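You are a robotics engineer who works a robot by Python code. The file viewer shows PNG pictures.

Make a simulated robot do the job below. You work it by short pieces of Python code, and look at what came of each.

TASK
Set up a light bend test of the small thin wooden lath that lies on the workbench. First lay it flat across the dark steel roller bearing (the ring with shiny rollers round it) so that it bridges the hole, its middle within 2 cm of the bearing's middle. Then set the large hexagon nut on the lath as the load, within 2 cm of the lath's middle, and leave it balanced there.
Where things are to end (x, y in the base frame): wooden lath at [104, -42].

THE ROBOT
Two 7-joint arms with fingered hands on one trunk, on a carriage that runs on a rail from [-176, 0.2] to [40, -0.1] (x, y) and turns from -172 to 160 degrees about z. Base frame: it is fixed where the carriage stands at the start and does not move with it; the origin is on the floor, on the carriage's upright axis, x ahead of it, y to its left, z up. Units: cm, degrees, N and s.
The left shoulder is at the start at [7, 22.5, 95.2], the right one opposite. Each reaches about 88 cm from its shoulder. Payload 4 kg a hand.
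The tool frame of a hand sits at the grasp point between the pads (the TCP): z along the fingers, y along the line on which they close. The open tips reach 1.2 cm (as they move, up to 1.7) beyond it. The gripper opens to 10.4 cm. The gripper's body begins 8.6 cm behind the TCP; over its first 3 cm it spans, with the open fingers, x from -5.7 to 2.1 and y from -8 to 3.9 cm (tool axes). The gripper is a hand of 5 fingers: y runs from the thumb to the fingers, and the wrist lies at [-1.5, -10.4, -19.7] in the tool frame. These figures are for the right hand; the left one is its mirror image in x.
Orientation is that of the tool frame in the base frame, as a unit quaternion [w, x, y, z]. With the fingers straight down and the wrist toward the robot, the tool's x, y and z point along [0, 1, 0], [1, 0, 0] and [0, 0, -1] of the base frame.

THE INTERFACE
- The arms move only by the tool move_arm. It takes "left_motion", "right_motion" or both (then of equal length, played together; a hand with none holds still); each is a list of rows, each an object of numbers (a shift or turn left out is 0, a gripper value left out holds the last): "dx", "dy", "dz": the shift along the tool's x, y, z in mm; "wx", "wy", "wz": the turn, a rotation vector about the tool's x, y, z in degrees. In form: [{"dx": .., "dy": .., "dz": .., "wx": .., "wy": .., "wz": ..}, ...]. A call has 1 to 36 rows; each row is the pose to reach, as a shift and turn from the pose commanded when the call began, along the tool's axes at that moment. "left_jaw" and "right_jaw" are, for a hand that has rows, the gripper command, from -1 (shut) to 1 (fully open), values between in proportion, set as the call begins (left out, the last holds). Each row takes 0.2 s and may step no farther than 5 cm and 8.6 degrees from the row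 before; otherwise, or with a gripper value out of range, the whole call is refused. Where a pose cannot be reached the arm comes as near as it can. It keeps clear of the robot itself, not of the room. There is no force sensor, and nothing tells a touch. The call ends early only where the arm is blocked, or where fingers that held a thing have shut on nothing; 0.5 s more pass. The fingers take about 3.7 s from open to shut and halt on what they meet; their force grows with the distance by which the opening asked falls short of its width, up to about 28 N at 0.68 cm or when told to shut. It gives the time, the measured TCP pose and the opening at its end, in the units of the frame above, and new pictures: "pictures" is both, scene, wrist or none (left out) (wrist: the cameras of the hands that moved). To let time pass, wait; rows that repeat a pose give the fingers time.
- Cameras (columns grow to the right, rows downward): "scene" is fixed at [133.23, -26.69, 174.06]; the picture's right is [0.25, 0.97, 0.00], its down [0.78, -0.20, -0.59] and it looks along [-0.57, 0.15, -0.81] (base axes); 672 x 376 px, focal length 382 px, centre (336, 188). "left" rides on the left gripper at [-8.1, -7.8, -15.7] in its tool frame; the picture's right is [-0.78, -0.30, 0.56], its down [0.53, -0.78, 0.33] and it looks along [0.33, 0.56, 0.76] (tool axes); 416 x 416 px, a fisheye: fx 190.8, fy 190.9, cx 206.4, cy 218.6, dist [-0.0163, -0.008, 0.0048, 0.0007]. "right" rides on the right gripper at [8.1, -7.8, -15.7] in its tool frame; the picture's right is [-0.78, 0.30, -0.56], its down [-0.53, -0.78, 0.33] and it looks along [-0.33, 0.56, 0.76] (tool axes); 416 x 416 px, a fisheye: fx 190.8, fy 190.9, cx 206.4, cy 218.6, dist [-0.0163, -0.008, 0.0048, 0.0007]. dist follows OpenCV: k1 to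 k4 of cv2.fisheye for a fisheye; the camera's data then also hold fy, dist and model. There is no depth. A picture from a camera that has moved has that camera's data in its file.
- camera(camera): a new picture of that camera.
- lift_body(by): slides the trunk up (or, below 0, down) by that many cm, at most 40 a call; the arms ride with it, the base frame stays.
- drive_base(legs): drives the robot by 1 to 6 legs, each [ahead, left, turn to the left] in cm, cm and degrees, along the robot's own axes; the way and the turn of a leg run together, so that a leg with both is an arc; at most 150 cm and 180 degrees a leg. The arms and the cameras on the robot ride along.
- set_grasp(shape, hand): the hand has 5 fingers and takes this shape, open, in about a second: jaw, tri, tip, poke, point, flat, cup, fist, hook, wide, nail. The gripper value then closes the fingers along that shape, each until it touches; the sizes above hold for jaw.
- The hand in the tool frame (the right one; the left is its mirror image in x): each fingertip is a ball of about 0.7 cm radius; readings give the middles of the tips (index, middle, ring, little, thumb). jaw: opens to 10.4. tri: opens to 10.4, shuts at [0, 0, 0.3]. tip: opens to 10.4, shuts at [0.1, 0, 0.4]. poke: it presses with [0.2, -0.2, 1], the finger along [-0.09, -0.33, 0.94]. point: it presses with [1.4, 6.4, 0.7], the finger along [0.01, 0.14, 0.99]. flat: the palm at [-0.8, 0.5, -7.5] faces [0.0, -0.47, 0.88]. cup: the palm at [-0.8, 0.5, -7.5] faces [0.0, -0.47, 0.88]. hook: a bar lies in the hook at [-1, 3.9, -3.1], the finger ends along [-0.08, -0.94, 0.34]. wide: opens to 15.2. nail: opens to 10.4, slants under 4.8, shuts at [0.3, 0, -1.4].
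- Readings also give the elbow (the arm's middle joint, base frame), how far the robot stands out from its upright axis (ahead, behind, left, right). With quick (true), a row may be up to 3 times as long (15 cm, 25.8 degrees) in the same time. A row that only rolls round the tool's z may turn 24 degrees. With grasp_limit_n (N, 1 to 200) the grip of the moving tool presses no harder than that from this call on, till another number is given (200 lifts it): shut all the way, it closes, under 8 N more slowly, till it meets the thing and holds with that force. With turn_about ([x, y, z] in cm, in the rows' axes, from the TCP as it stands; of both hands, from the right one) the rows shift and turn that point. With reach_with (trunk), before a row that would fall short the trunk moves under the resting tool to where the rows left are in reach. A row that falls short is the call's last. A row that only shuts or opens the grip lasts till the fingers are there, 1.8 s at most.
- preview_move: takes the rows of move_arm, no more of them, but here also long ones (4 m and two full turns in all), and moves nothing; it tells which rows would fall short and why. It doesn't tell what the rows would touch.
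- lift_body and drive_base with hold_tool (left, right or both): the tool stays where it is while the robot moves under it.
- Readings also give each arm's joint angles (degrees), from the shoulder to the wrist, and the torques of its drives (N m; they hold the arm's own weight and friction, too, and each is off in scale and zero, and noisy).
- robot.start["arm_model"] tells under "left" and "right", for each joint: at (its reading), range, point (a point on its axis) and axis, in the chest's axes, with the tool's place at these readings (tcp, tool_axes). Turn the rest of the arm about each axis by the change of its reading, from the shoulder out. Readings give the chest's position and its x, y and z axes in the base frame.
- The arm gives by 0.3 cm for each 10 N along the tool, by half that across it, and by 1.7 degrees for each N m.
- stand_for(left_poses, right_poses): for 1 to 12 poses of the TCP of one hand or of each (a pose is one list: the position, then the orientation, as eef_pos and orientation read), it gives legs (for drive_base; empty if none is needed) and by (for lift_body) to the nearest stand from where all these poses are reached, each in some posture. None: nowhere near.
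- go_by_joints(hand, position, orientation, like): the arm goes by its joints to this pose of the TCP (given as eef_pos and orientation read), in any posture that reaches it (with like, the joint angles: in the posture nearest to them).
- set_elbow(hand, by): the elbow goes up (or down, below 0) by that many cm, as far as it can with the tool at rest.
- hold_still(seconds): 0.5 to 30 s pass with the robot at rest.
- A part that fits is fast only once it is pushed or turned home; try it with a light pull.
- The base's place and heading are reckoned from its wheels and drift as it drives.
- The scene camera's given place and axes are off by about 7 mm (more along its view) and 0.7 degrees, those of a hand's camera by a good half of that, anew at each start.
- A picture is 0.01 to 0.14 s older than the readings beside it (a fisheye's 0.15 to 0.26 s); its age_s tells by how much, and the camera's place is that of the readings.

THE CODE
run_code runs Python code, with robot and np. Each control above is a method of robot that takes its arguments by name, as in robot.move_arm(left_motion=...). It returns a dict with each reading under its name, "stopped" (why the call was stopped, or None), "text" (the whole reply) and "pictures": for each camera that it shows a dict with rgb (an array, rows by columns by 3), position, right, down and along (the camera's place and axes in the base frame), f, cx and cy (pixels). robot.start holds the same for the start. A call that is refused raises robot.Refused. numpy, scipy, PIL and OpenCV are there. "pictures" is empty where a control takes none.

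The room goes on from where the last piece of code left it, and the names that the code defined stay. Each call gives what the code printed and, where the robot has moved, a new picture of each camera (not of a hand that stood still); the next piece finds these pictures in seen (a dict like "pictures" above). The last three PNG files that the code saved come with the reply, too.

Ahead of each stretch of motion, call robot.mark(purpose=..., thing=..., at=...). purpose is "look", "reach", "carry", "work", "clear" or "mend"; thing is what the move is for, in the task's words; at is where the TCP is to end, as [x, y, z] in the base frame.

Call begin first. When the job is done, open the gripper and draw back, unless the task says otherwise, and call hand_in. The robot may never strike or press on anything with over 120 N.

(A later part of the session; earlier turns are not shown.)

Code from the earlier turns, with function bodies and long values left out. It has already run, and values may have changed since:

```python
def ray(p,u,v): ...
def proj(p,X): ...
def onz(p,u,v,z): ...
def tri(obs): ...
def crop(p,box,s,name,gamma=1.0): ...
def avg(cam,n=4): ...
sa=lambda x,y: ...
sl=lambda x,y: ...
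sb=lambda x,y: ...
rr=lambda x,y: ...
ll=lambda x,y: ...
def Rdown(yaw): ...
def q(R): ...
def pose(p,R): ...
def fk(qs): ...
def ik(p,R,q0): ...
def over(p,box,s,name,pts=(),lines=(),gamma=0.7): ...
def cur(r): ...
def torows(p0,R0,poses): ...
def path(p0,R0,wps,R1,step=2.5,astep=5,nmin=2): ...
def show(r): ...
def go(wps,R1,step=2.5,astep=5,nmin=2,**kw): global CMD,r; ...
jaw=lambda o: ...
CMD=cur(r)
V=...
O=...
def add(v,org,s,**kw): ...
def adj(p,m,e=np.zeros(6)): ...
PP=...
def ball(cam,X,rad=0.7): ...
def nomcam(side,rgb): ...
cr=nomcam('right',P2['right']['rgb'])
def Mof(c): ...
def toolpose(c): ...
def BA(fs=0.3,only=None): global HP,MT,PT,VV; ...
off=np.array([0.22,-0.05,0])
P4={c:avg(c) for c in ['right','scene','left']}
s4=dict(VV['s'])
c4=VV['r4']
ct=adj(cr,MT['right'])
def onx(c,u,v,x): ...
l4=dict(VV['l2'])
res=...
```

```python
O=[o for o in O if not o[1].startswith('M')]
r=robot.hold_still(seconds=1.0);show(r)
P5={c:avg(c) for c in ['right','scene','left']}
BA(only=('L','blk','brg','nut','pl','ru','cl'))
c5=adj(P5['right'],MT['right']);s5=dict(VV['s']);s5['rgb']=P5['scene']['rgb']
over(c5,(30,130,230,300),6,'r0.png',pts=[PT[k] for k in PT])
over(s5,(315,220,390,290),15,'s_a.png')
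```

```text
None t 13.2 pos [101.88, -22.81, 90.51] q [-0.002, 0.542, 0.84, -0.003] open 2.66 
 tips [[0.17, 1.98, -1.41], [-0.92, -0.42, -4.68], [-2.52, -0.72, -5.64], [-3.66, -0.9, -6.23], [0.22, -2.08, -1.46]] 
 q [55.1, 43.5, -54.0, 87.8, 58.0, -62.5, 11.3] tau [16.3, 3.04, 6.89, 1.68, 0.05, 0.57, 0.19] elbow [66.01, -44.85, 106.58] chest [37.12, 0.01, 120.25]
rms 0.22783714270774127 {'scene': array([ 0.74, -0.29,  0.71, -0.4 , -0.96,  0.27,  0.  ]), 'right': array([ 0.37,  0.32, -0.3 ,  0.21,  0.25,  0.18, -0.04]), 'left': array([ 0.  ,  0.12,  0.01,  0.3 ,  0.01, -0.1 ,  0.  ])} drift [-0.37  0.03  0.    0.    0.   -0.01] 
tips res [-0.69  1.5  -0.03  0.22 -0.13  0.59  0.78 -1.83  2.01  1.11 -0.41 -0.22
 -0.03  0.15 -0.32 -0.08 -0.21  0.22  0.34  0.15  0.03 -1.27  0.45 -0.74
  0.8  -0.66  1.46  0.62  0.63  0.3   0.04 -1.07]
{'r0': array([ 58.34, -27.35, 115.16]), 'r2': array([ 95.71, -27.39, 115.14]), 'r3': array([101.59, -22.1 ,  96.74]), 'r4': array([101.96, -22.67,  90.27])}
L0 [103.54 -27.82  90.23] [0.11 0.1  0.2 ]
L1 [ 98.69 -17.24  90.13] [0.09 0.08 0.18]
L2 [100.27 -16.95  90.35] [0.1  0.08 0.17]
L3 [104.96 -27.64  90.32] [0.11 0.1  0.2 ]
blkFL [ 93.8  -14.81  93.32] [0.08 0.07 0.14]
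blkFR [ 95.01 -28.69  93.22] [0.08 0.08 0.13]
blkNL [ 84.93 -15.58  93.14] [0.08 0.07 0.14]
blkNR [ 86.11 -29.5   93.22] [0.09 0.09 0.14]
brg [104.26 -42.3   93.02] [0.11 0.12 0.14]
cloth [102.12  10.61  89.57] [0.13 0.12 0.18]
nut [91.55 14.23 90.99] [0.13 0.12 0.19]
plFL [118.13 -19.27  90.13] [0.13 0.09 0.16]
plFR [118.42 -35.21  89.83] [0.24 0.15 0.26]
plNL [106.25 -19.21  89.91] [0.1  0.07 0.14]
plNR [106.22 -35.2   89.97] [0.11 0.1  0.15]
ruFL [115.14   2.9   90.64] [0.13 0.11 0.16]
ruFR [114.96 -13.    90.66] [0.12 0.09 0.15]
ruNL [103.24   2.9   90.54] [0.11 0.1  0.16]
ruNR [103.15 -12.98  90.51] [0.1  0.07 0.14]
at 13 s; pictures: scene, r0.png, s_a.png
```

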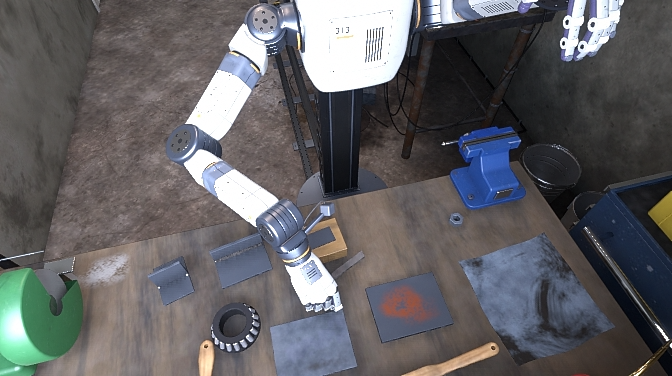

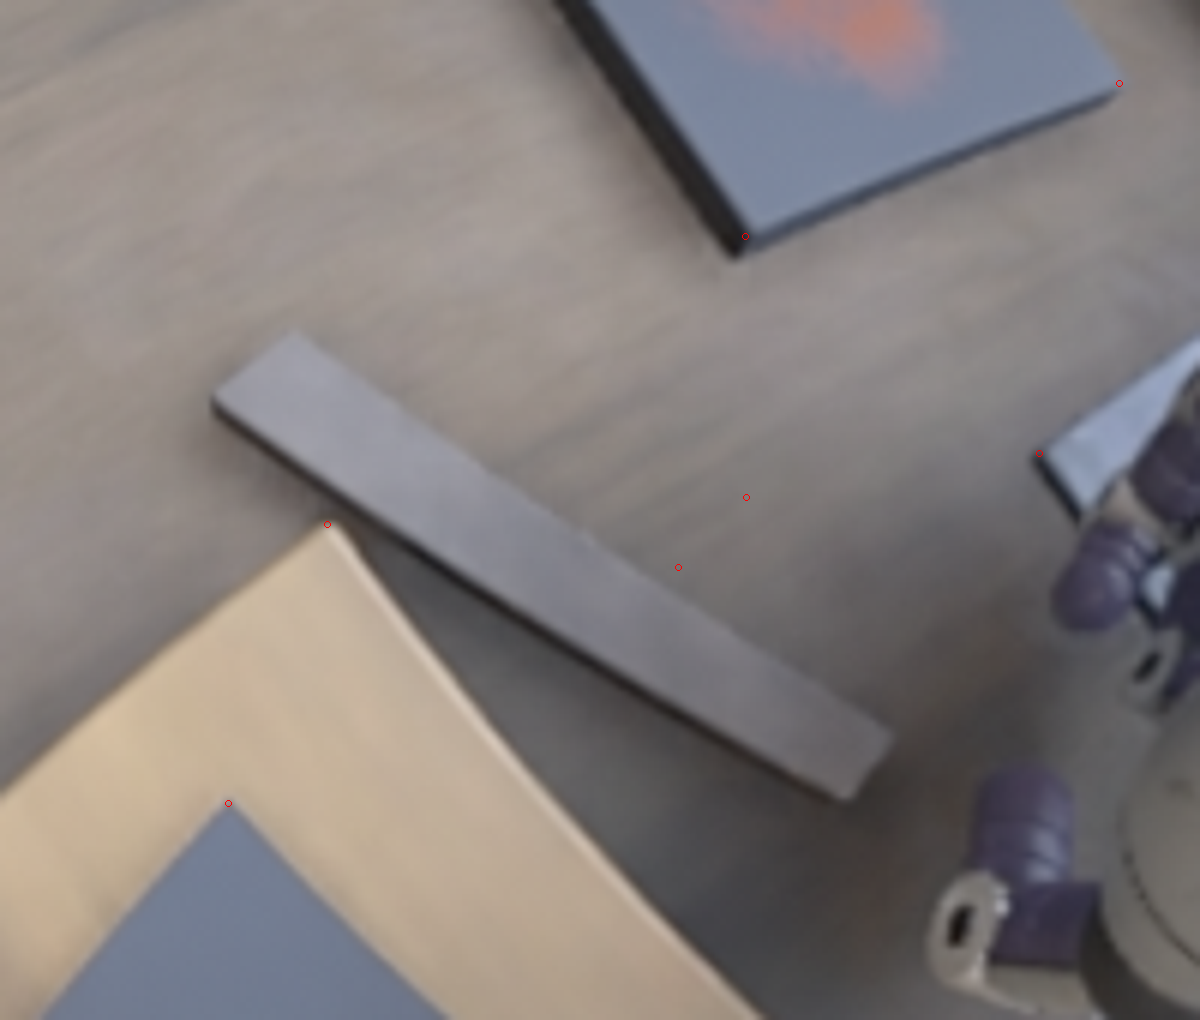

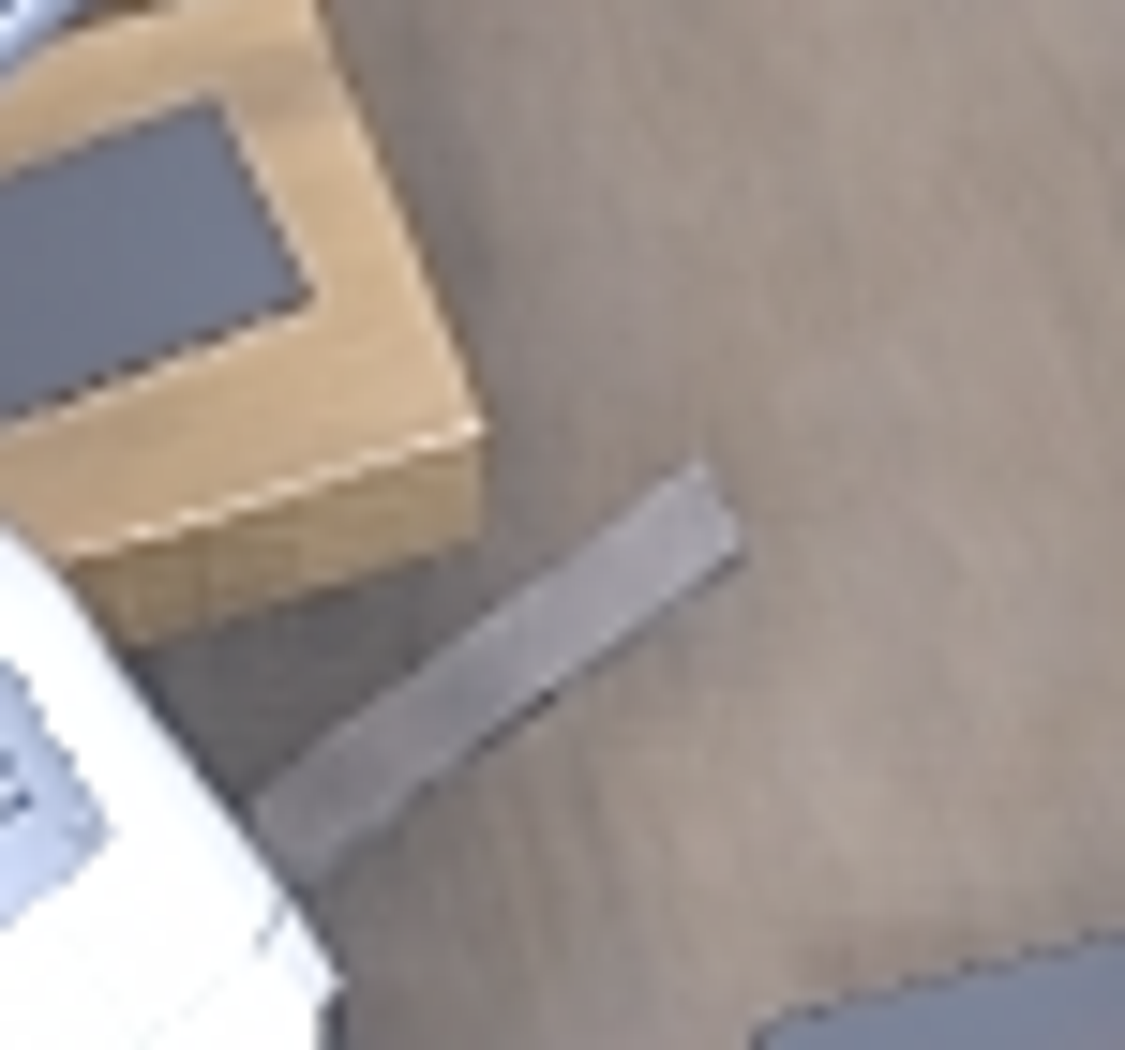

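```python
add('r4',(30,130),6,M1=(211,395),M2=(295,328));add('s',(315,220),15,M1=(700,458),M2=(745,542))
BA(only=('M','L','blkF','brg'))
c4=VV['r4']
M=np.array([onz(c4,30+x/6,130+y/6,90.1) for x,y in [(848,799),(211,395),(295,328),(897,736)]]);d=(M[1]+M[2]-M[0]-M[3])/2
print(M,M.mean(0),np.linalg.norm(d),np.degrees(np.arctan2(d[1],d[0])),np.linalg.norm(M[1]-M[2]),np.linalg.norm(M[0]-M[3]))
import matplotlib;matplotlib.use('Agg')
```

```text
rms 0.22484748772658458 {'scene': array([ 0.74, -0.27,  0.71, -0.39, -0.95,  0.27,  0.01]), 'right': array([ 0.37,  0.32, -0.3 ,  0.21,  0.26,  0.18, -0.04]), 'left': array([ 0.  ,  0.12,  0.01,  0.3 ,  0.01, -0.1 ,  0.  ])} drift [-0.37  0.03  0.    0.    0.   -0.01] 
tips res [-0.69  1.5  -0.04  0.22 -0.14  0.59  0.79 -1.84  2.01  1.11 -0.4  -0.22
 -0.03  0.15 -0.32 -0.08 -0.21  0.22  0.34  0.15  0.04 -1.27  0.46 -0.74
  0.81 -0.66  1.48  0.62  0.62  0.31  0.03 -1.06]
{'r0': array([ 58.35, -27.35, 115.16]), 'r2': array([ 95.71, -27.38, 115.14]), 'r3': array([101.59, -22.1 ,  96.74]), 'r4': array([101.96, -22.67,  90.27])}
L0 [103.54 -27.82  90.24] [0.11 0.1  0.2 ]
L1 [ 98.69 -17.24  90.14] [0.09 0.08 0.18]
L2 [100.27 -16.95  90.36] [0.1  0.08 0.17]
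L3 [104.96 -27.64  90.33] [0.11 0.1  0.2 ]
M1 [ 93.69 -11.14  90.18] [0.09 0.1  0.2 ]
M2 [ 95.35 -10.89  90.31] [0.09 0.1  0.18]
blkFL [ 93.8  -14.81  93.33] [0.08 0.07 0.14]
blkFR [ 95.   -28.69  93.23] [0.08 0.08 0.13]
brg [104.26 -42.3   93.03] [0.11 0.12 0.14]
[[ 98.6  -21.67  90.1 ]
 [ 93.7  -11.1   90.1 ]
 [ 95.4  -10.78  90.1 ]
 [ 99.97 -21.44  90.1 ]] [ 96.92 -16.25  90.1 ] 11.625141495788332 114.02830955010481 1.725098792029844 1.3904326420019097
Traceback (most recent call last):
  File "code18", line 7, in <module>
    import matplotlib;matplotlib.use('Agg')
    ^^^^^^^^^^^^^^^^^
ModuleNotFoundError: No module named 'matplotlib'
at 13 s; pictures: none, as the robot has not moved
```

```python
ax=d/np.linalg.norm(d);endL=(PT['M1']+PT['M2'])/2
Gp=endL-1.45*ax;print(Gp)
RG=Rdown(15.5);G=Gp-RG.apply(off)
robot.mark(purpose='reach',thing='wooden lath',at=[float(G[0]),float(G[1]),88.7])
go([[100.5,-17,92.4],[97,-12.7,92.4],[G[0],G[1],90.2]],RG,step=3)
R6=r;P6={c:avg(c) for c in ['right','scene','left']}
c6=adj(P6['right'],MT['right']);p,R=toolpose(P6['right']);print(p)
tips=[p+R.apply(t) for t in r['right_fingertips']]
over(c6,(110,170,290,340),6.5,'r0.png',pts=list(M)+[PT['blkFL'],PT['ruNR'],Gp],lines=[ball(c6,tips[i]) for i in (0,4)]+[[tips[i],np.r_[tips[i][:2],89.6]] for i in (0,4)])
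l6=dict(VV['l2']);l6['rgb']=P6['left']['rgb']
over(l6,(315,180,400,265),12,'l0.png')
```

```text
[ 95.11 -12.34  90.24]
None t 15.2 pos [95.66, -12.55, 92.49] q [-0.004, 0.602, 0.798, -0.006] open 2.61 
 tips [[0.17, 1.98, -1.41], [-0.92, -0.42, -4.68], [-2.52, -0.72, -5.64], [-3.66, -0.9, -6.23], [-0.33, -1.35, -1.88]] 
 q [55.0, 37.1, -57.7, 104.8, 42.1, -77.0, 40.2] tau [-4.99, 0.7, -8.4, -1.27, 3.85, -3.01, 0.38] elbow [67.72, -41.88, 104.8] chest [37.11, 0.08, 120.27]
 err [ 0.44 -0.01  2.29] [-0.27  0.78  0.44]
[ 95.83 -12.48  92.46]
at 15 s; pictures: scene, right, r0.png, l0.png
```

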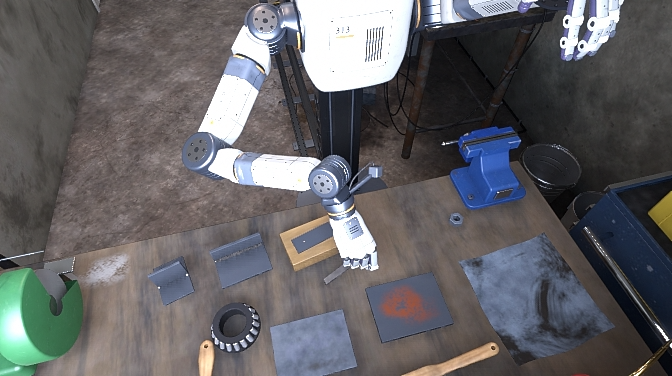

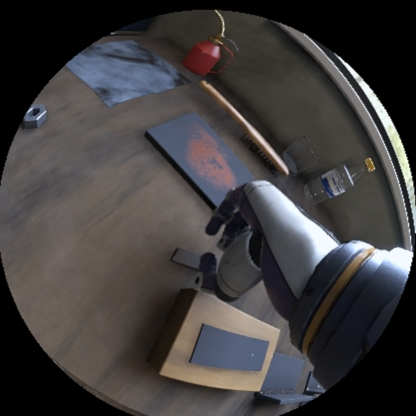

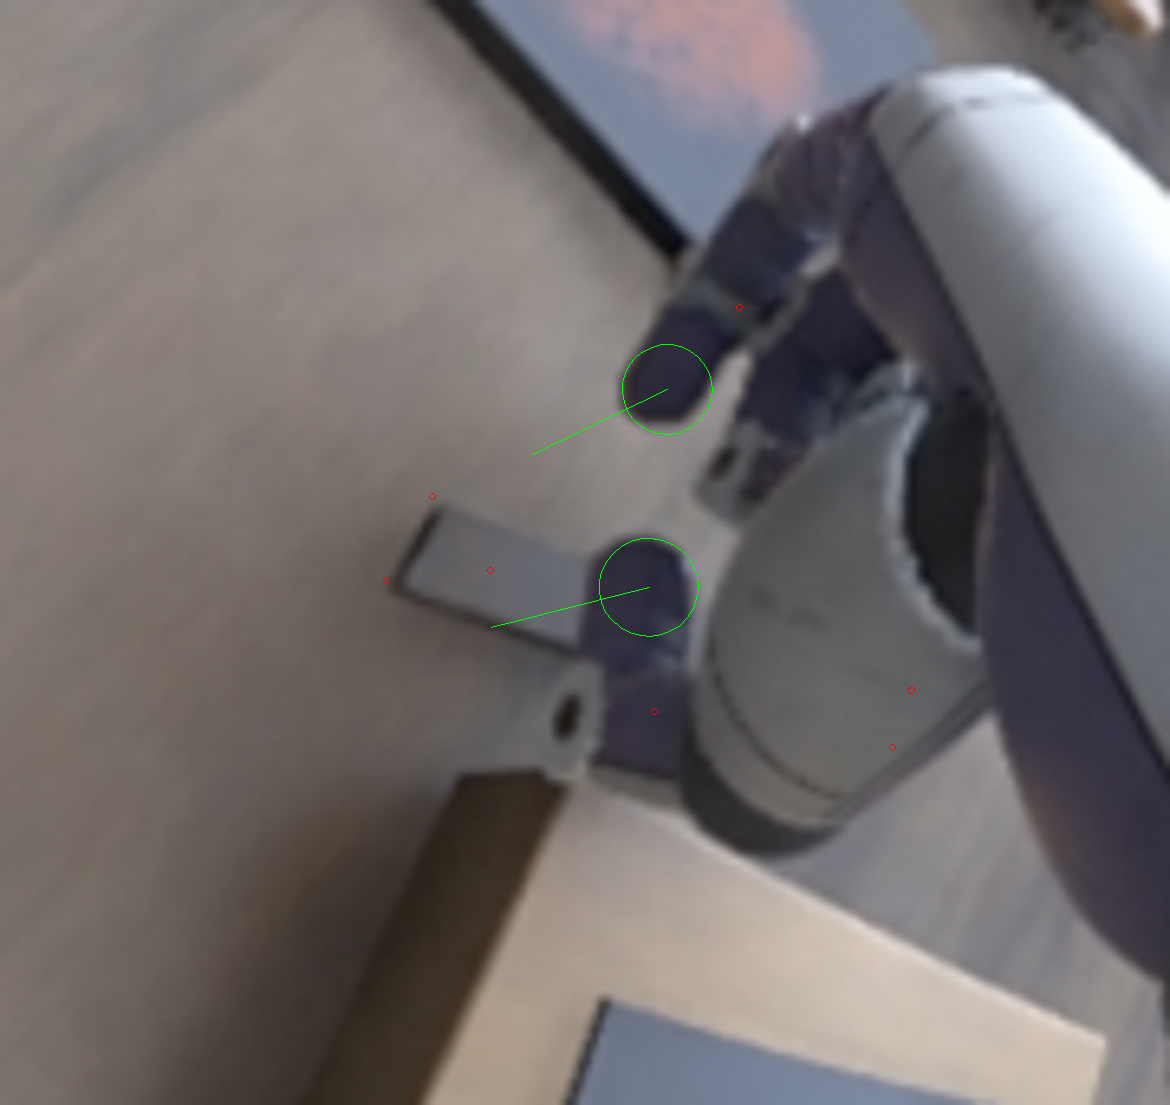

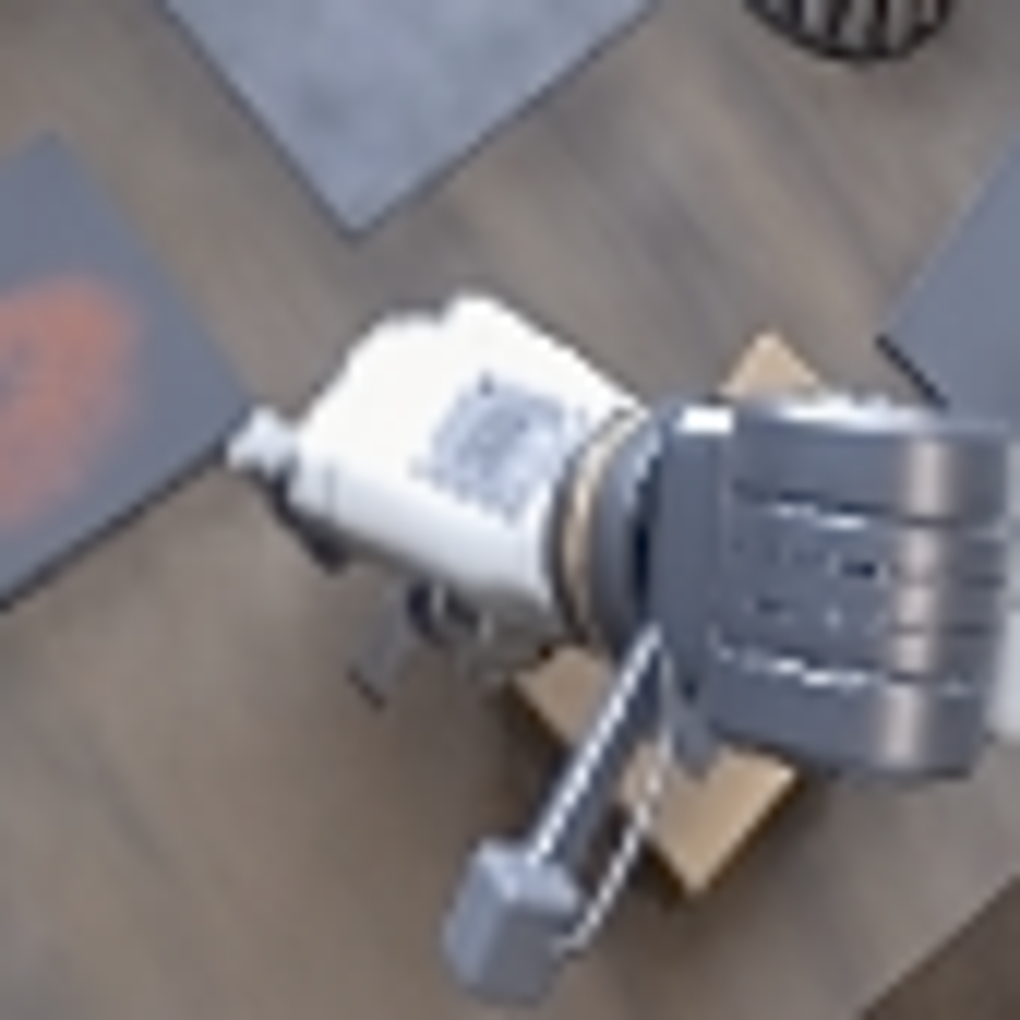

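```python
print('block FL now',onz(c6,110+572/6.5,170+785/6.5,93.3),'foot',onz(c6,110+460/6.5,170+775/6.5,89.6),'FR',onz(c6,110+1106/6.5,170+1040/6.5,93.25))
robot.mark(purpose='mend',thing='wooden lath',at=[95.8,-12.0,93.6])
go([[95.75,-12.45,92.6],[95.8,-12.0,93.6]],RG,step=1.5)
R7=r;P7={c:avg(c) for c in ['right','scene','left']}
c7=adj(P7['right'],MT['right']);p,R=toolpose(P7['right']);print(p)
tips=[p+R.apply(t) for t in r['right_fingertips']]
over(c7,(120,190,310,400),5.5,'r0.png',pts=list(M)+[PT[k] for k in PT if k[:2] in('bl','sp')],lines=[ball(c7,tips[i]) for i in (0,4)]+[[tips[i],np.r_[tips[i][:2],89.6]] for i in (0,4)])
s7=dict(VV['s']);s7['rgb']=P7['scene']['rgb']
over(s7,(270,200,390,300),9,'s_a.png',pts=list(M)+[PT[k] for k in PT if k[:2] in('bl','sp')])
```

```text
block FL now [ 92.05 -14.37  93.3 ] foot [ 92.24 -14.3   89.6 ] FR [ 95.04 -28.17  93.25]
None t 16.6 pos [95.7, -12.03, 93.75] q [0.0, 0.605, 0.796, -0.001] open 2.81 
 tips [[0.17, 1.98, -1.41], [-0.92, -0.42, -4.68], [-2.52, -0.72, -5.64], [-3.66, -0.9, -6.23], [0.21, -2.21, -1.53]] 
 q [55.8, 36.5, -57.3, 106.0, 41.6, -78.7, 41.3] tau [15.6, 0.52, 6.61, 0.64, -0.27, 0.49, 0.26] elbow [67.99, -41.52, 105.06] chest [37.15, -0.06, 120.12]
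 err [-0.1  -0.03  0.15] [-0.09  0.07  0.03]
[ 95.8  -11.93  93.56]
at 17 s; pictures: scene, right, r0.png, s_a.png
```

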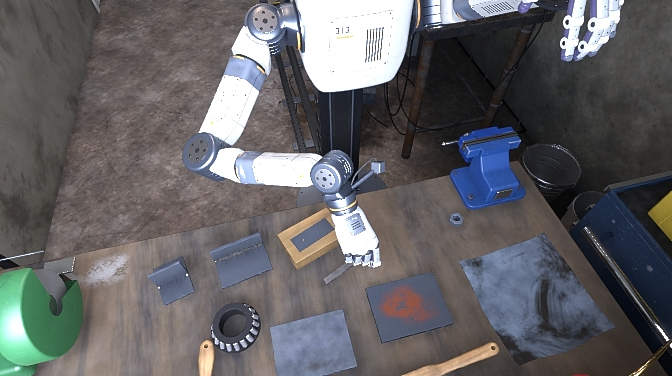

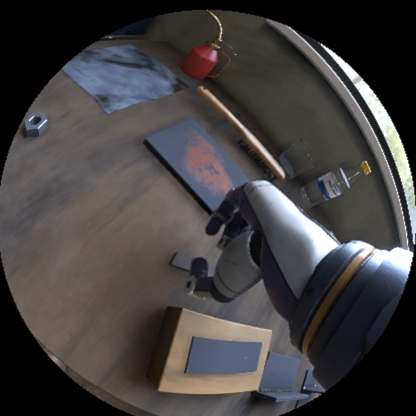

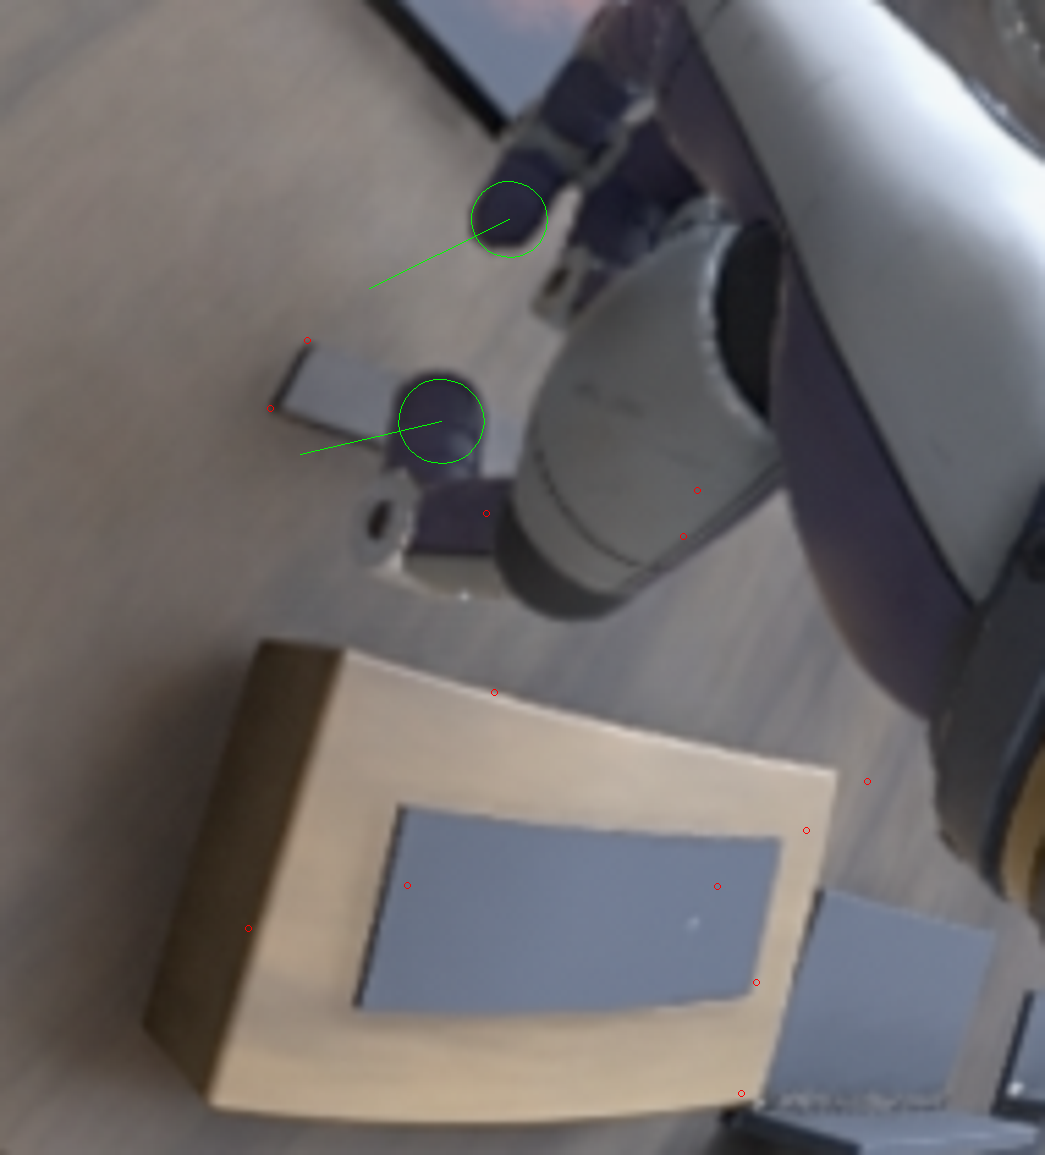

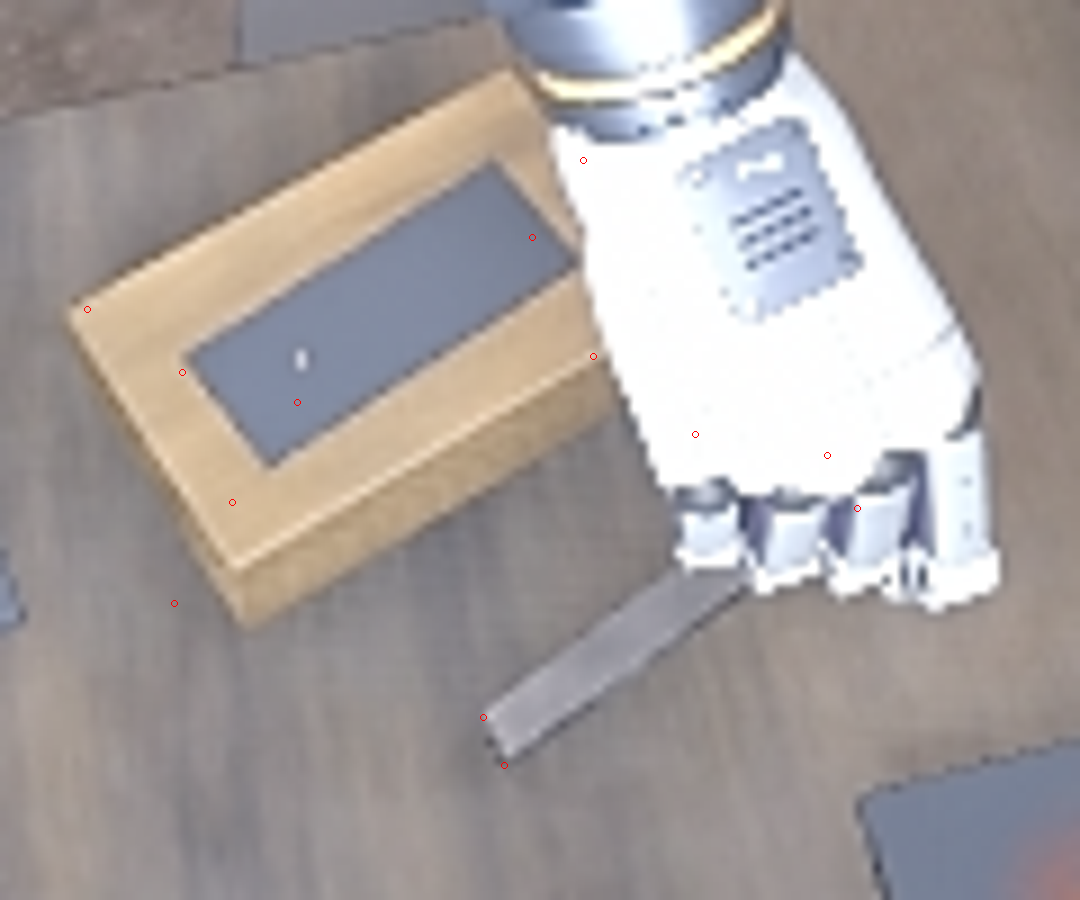

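```python
B0=np.array([PT[k] for k in ['blkFL','blkFR','blkNR','blkNL']])
B1=np.array([onz(c7,120+x/5.5,190+y/5.5,93.25) for x,y in [(345,648),(838,771),(762,1103),(207,1105)]])
print(B1,'\n',[onz(s7,270+x/9,200+y/9,93.25) for x,y in [(233,567),(66,308),(510,68)]])
ang=lambda v:np.degrees(np.arctan2(v[1],v[0]))
print('shift',B1.mean(0)-B0.mean(0),'turn',ang(B1[0]+B1[3]-B1[1]-B1[2])-ang(B0[0]+B0[3]-B0[1]-B0[2]))
SP1=np.array([onz(s7,270+x/9,200+y/9,93.5) for x,y in [(183,358),(495,159),(582,262),(270,469)]]);print('plate shift',SP1.mean(0)-np.mean([PT[k] for k in ['spFL','spFR','spNL','spNR']],0))
e=B1[0]-B1[1];e/=np.linalg.norm(e);n=np.array([e[1],-e[0],0]);Mc=M.mean(0)
for s in (-2,0,2,4):print(s,(Mc+s*ax-B1[0])@n)
print([onz(c7,120+x/5.5,190+y/5.5,90.15) for x,y in [(277,408),(315,343)]])
```

```text
[[ 90.06 -13.99  93.25]
 [ 94.68 -27.28  93.25]
 [ 86.06 -30.48  93.25]
 [ 81.57 -16.91  93.25]] 
 [array([ 94.4 , -27.09,  93.25]), array([ 85.95, -30.04,  93.25]), array([ 81.56, -16.86,  93.25])]
shift [-1.87 -0.02  0.02] turn 13.822913139735206
plate shift [-1.66  0.28 -0.02]
-2 5.905300596277083
0 5.735024686134976
2 5.564748775992868
4 5.394472865850749
[array([ 93.79, -11.18,  90.15]), array([ 95.46, -10.94,  90.15])]
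at 17 s; pictures: none, as the robot has not moved
```

```python
RG=Rdown(24);Gp=Mc-0.5*ax;off2=np.array([0.2,-0.42,0]);G=Gp-RG.apply(off2);print(G)
ct=adj(cr,MT['right']);ct['rgb']=P7['right']['rgb']
def intool(X,p,R):return R.inv().apply(np.array(X)-p)
def dense(P,n=12):return [a+(b-a)*t for a,b in zip(P[:-1],P[1:]) for t in np.linspace(0,1,n)]
pg=np.array([G[0],G[1],88.8])
Bt=[intool(b,pg,RG) for b in B1];Mt=[intool(m,pg,RG) for m in M];print(np.array(Bt))
over(ct,(130,190,290,340),7,'r0.png',lines=[dense(Bt+Bt[:1]),dense(Mt+Mt[:1])])
for nm,(x,y) in [('IP',(385,575)),('prox',(430,597)),('MCP',(545,613)),('MCP',(580,620))]:
    print(nm,[onz(ct,120+x/5.5,190+y/5.5,z) for z in (-1.5,-3,-4.4)])
```

```text
[ 97.59 -16.71  90.1 ]
[[  5.55  -5.76  -4.45]
 [ -8.47  -6.95  -4.45]
 [ -7.89 -16.13  -4.45]
 [  6.33 -14.71  -4.45]]
IP [array([ 0.24, -4.97, -1.5 ]), array([ 1.01, -5.29, -3.  ]), array([ 1.74, -5.59, -4.4 ])]
prox [array([-0.65, -5.  , -1.5 ]), array([ 0.22, -5.32, -3.  ]), array([ 1.03, -5.62, -4.4 ])]
MCP [array([-2.9 , -4.46, -1.5 ]), array([-1.8 , -4.84, -3.  ]), array([-0.78, -5.19, -4.4 ])]
MCP [array([-3.68, -4.33, -1.5 ]), array([-2.5 , -4.72, -3.  ]), array([-1.4 , -5.08, -4.4 ])]
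at 17 s; pictures: r0.png
```

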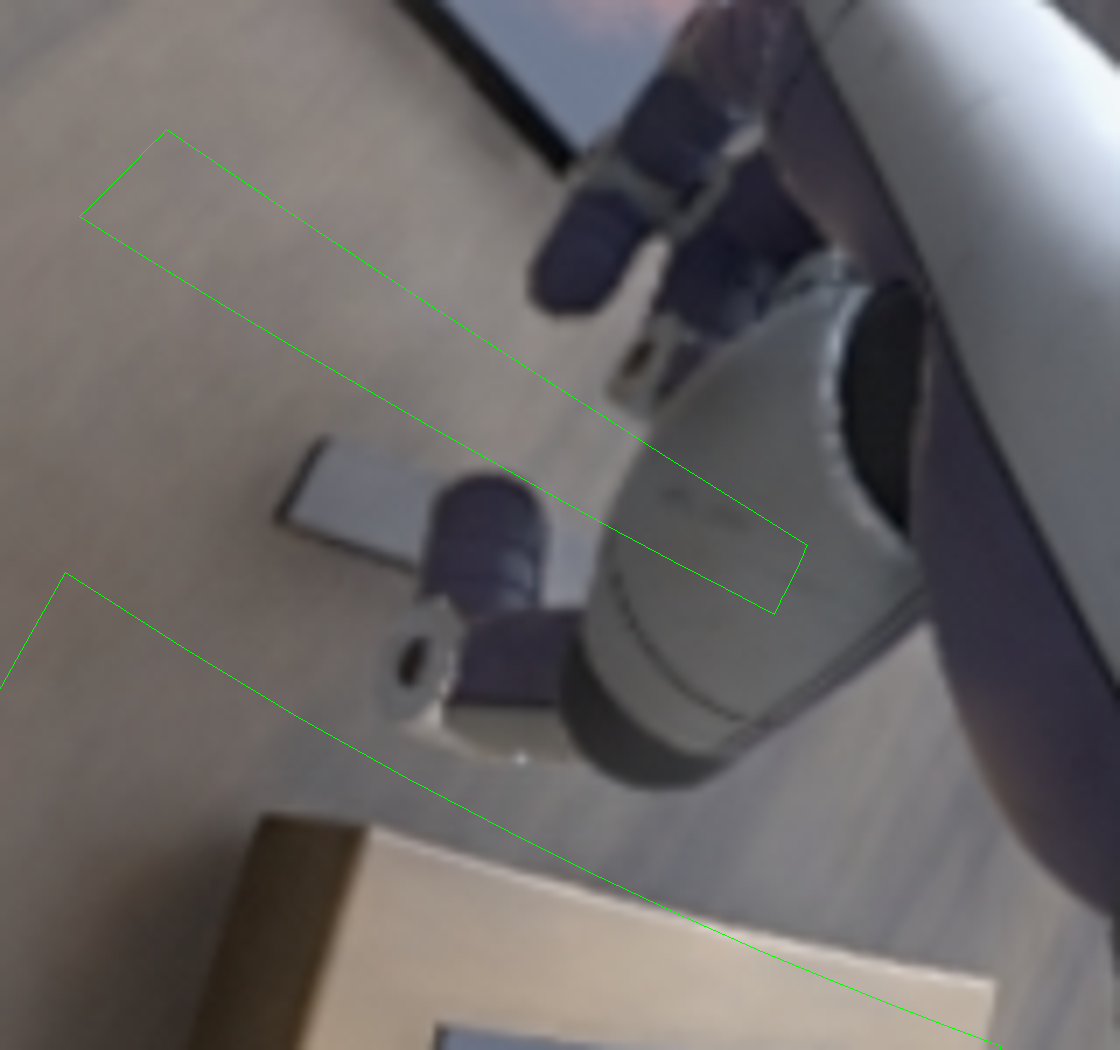

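```python
off2=np.array([0.2,-0.35,0]);G=Gp-RG.apply(off2)
robot.mark(purpose='reach',thing='wooden lath',at=[float(G[0]),float(G[1]),88.7])
go([[G[0]+0.1,G[1]+0.2,93.0],[G[0],G[1],90.3]],RG,step=2)
def look(box=(110,170,290,340),s=6.5,zs=89.6,pts=(),cams=('right',),lines=()):
    global PP,cc,tp,tR
    PP={c:avg(c,3) for c in cams};cc=adj(PP['right'],MT['right']);tp,tR=toolpose(PP['right']);print('tcp by cam',tp)
    tips=[tp+tR.apply(t) for t in r['right_fingertips']]
    over(cc,box,s,'r0.png',pts=pts,lines=[ball(cc,tips[i]) for i in (0,4)]+[[tips[i],np.r_[tips[i][:2],zs]] for i in (0,4)]+list(lines))
look(pts=list(M)+list(B1))
```

```text
None t 18.3 pos [97.52, -16.75, 90.43] q [0.0, 0.547, 0.837, -0.003] open 2.81 
 tips [[0.17, 1.98, -1.41], [-0.92, -0.42, -4.68], [-2.52, -0.72, -5.64], [-3.66, -0.9, -6.23], [0.21, -2.21, -1.53]] 
 q [52.6, 42.0, -55.8, 99.7, 49.4, -67.0, 24.8] tau [15.33, 1.81, 6.74, 1.47, -0.01, 0.55, 0.28] elbow [65.86, -43.98, 105.09] chest [37.12, -0.06, 120.12]
 err [-0.   -0.01  0.13] [-0.29  0.19 -0.33]
tcp by cam [ 97.65 -16.78  90.29]
at 18 s; pictures: scene, right, r0.png
```

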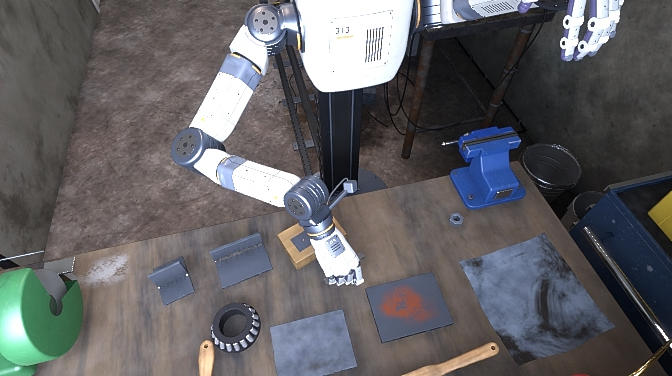

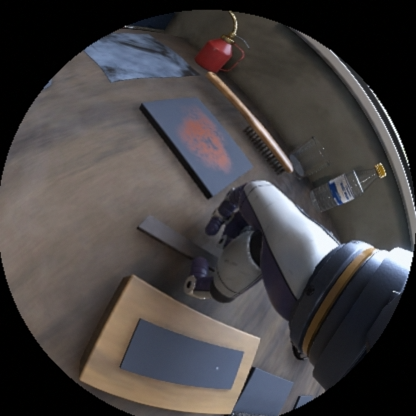

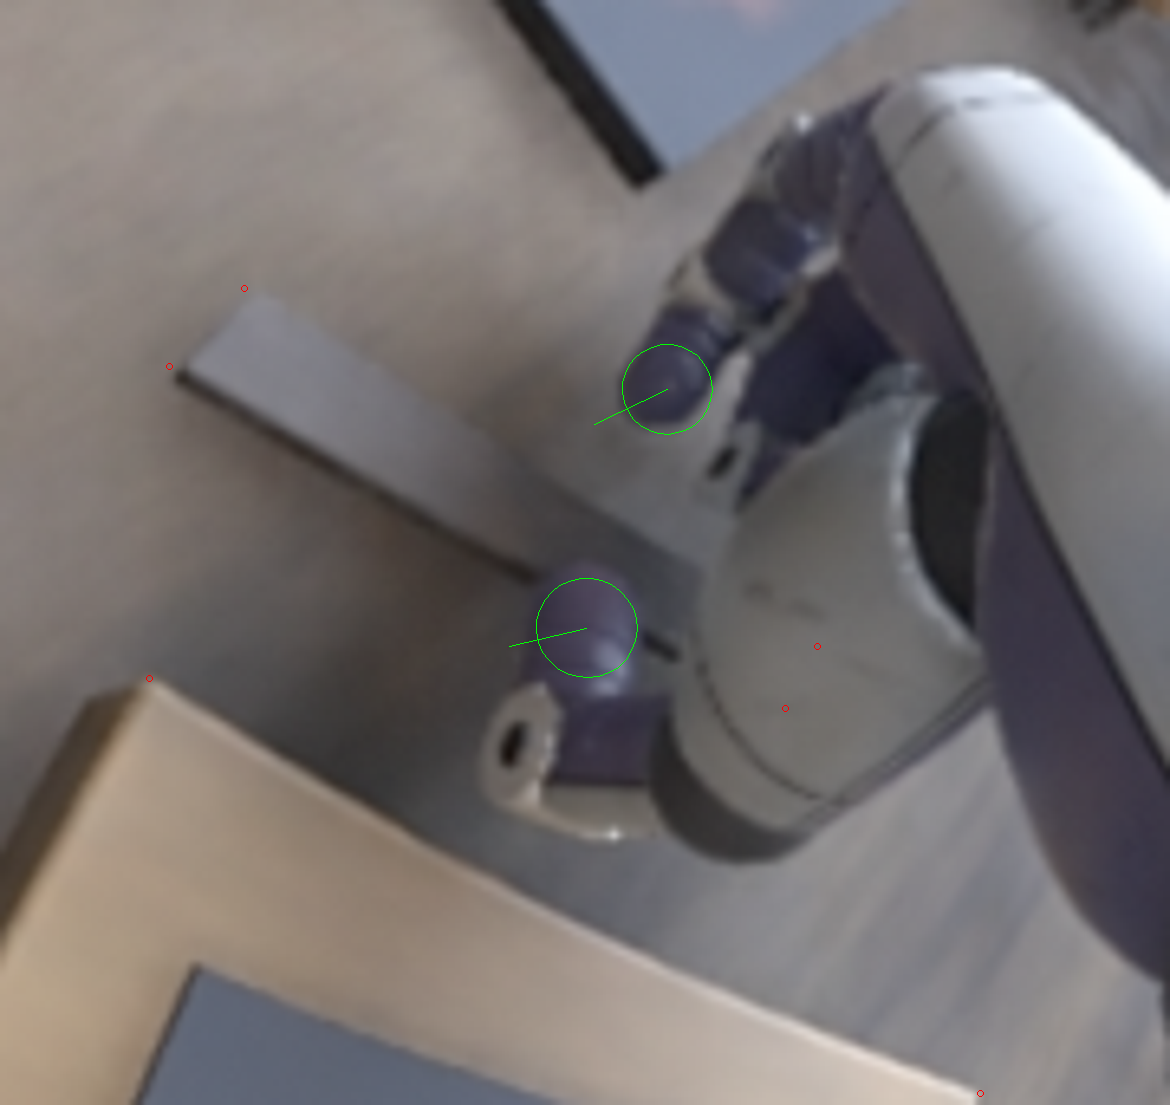

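```python
off2=np.array([0.2,-0.27,0]);G=Gp-RG.apply(off2)
go([[G[0],G[1],88.85]],RG,step=0.7)
look(pts=list(M)+list(B1))
```

```text
None t 19.6 pos [97.36, -16.8, 89.21] q [0.0, 0.543, 0.84, -0.002] open 2.52 
 tips [[0.29, 1.73, -1.52], [-0.78, -0.33, -4.94], [-2.48, -0.69, -5.73], [-3.58, -0.81, -6.34], [0.16, -1.8, -1.55]] 
 q [51.3, 42.1, -56.0, 99.4, 48.7, -65.3, 24.3] tau [14.39, 2.74, 6.25, 1.54, -0.11, 0.42, 0.31] elbow [65.45, -43.9, 104.57] chest [37.02, -0.0, 120.17]
 err [-0.09 -0.02  0.36] [-0.19  0.12  0.24]
tcp by cam [ 97.47 -16.81  88.99]
at 20 s; pictures: scene, right, r0.png
```

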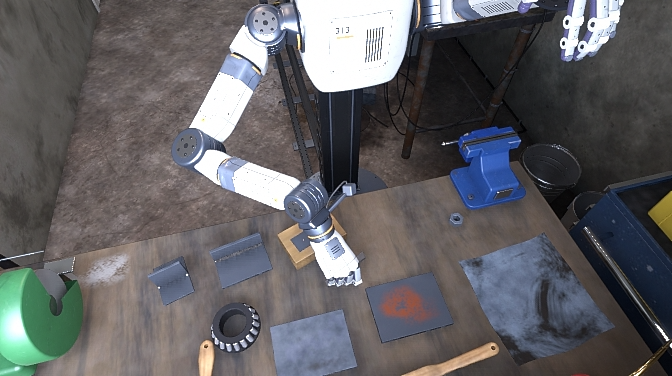

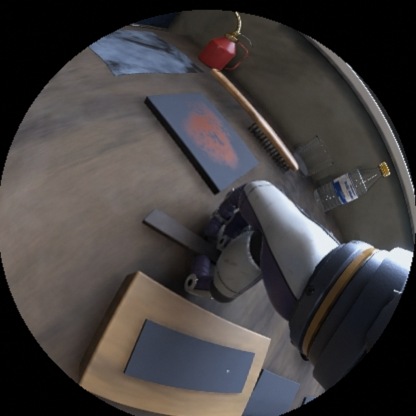

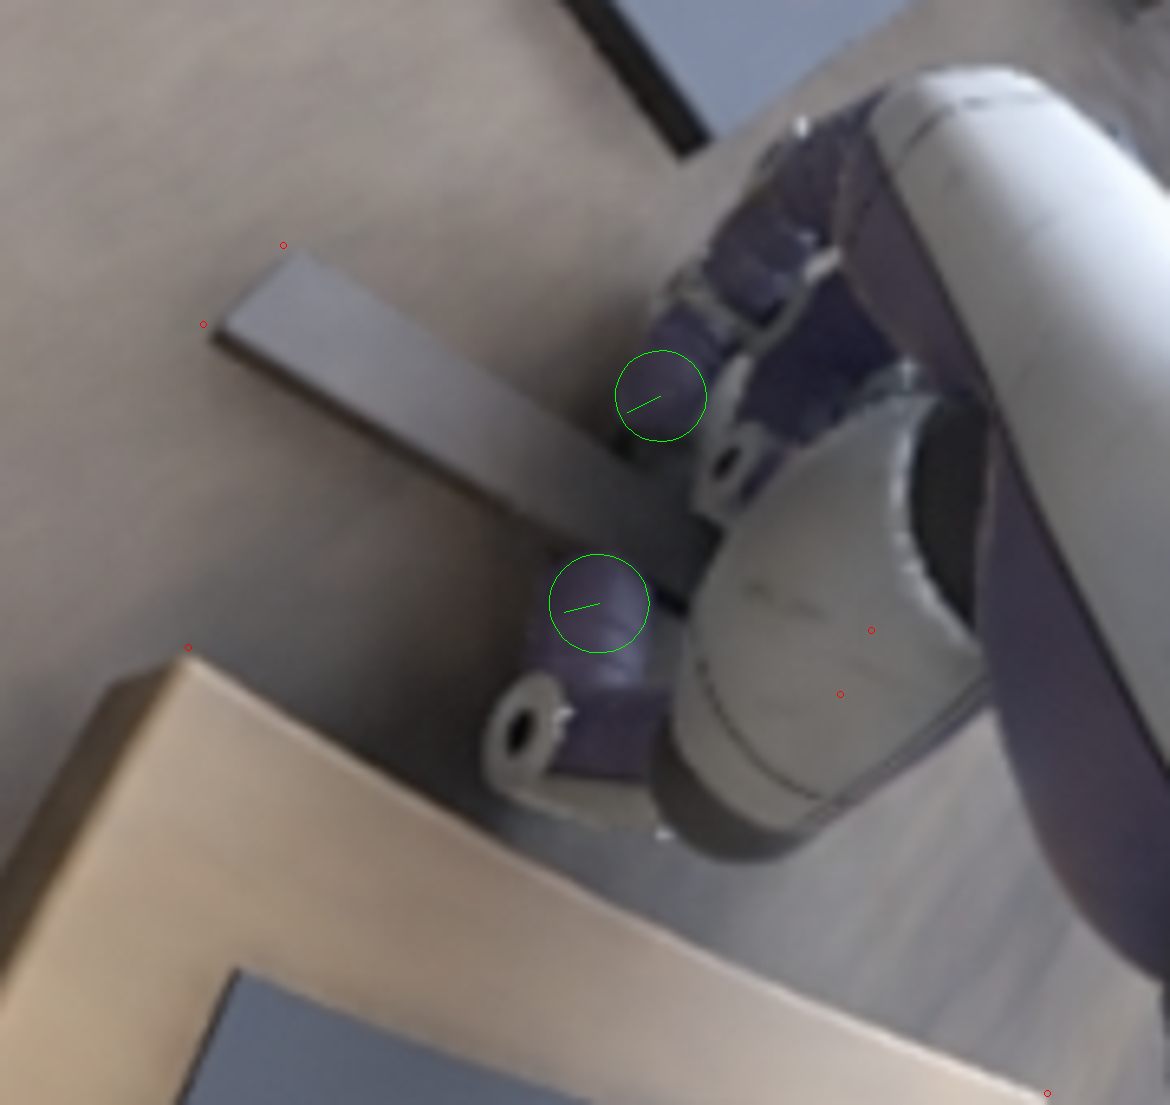

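```python
r=robot.move_arm(right_motion=[{'dz':0}],right_jaw=-1,grasp_limit_n=5);show(r)
look(pts=list(M)+list(B1))
```

```text
None t 20.6 pos [97.41, -16.78, 89.25] q [0.001, 0.544, 0.839, 0.0] open 1.5 
 tips [[0.33, 1.3, -1.48], [-0.79, -0.31, -5.61], [-2.47, -0.57, -6.33], [-3.72, -0.57, -6.85], [0.32, -1.38, -1.62]] 
 q [51.2, 42.2, -56.0, 99.4, 48.6, -65.2, 24.3] tau [12.55, 2.14, 4.67, 0.85, 0.2, -0.02, 0.18] elbow [65.45, -43.9, 104.57] chest [37.02, -0.0, 120.18]
tcp by cam [ 97.43 -16.73  89.07]
at 21 s; pictures: scene, right, r0.png
```

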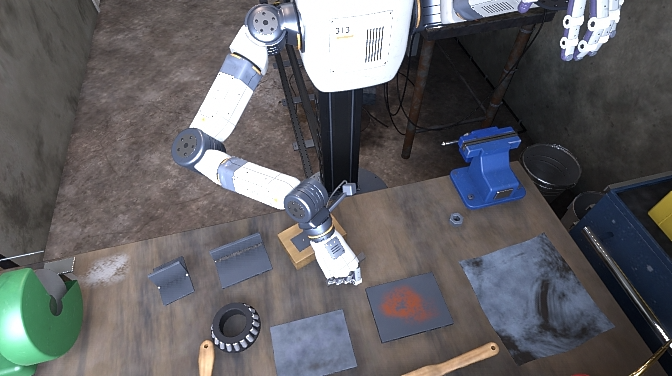

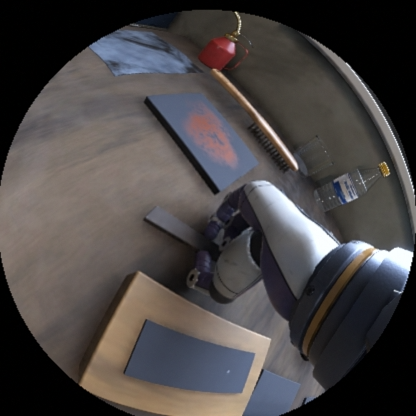

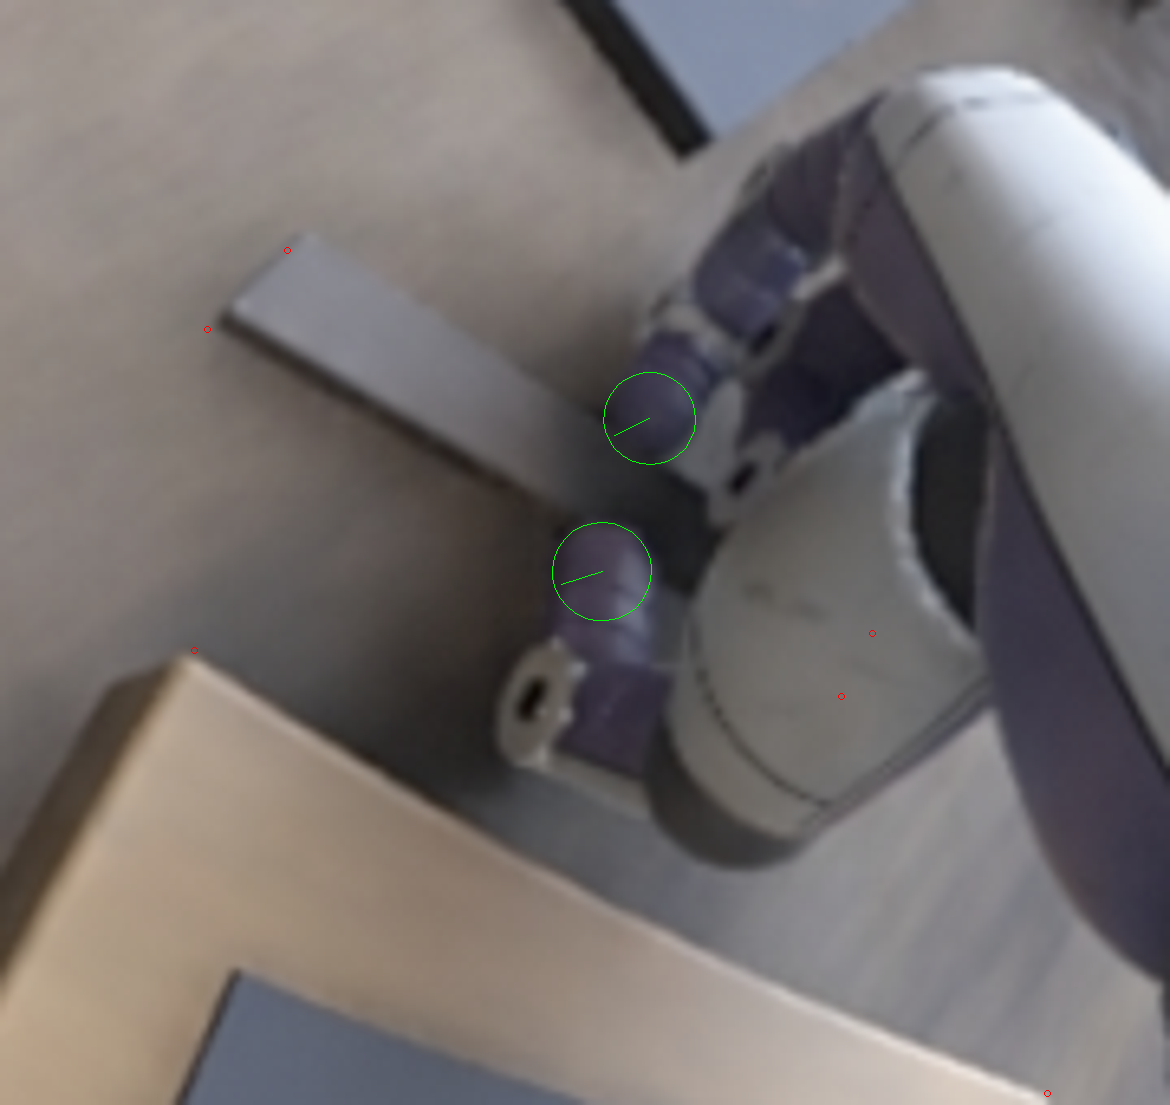

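```python
Pgrip=PP;cgrip=cc;tgrip=(tp,tR)
robot.mark(purpose='carry',thing='wooden lath',at=[104.5,-42.9,92.7])
p0,R0=CMD
ps=[(p0+[0,0,z],R0) for z in (0.6,1.4,2.2,3.0)]+[(p0+np.array(v),R0) for v in ([0.1,0,4.0],[0.3,-0.2,5.2],[0.7,-0.8,6.3],[1.0,-1.5,7.0])]
r=robot.move_arm(right_motion=torows(p0,R0,ps));show(r);CMD=ps[-1] if not r['stopped'] else cur(r)
look(pts=list(M)+list(B1),cams=('right','scene','left'))
```

```text
None t 22.6 pos [98.27, -18.24, 96.09] q [0.0, 0.543, 0.84, -0.003] open 1.23 
 tips [[0.37, 1.22, -1.34], [-0.79, -0.35, -5.7], [-2.48, -0.47, -6.39], [-3.72, -0.57, -6.85], [0.3, -1.43, -1.57]] 
 q [58.3, 43.6, -53.6, 99.9, 55.7, -71.7, 22.1] tau [16.34, 2.06, 7.0, 0.71, -0.07, 0.48, 0.27] elbow [66.72, -45.18, 107.67] chest [37.13, -0.09, 120.16]
tcp by cam [ 98.36 -18.28  95.98]
at 23 s; pictures: scene, right, r0.png
```

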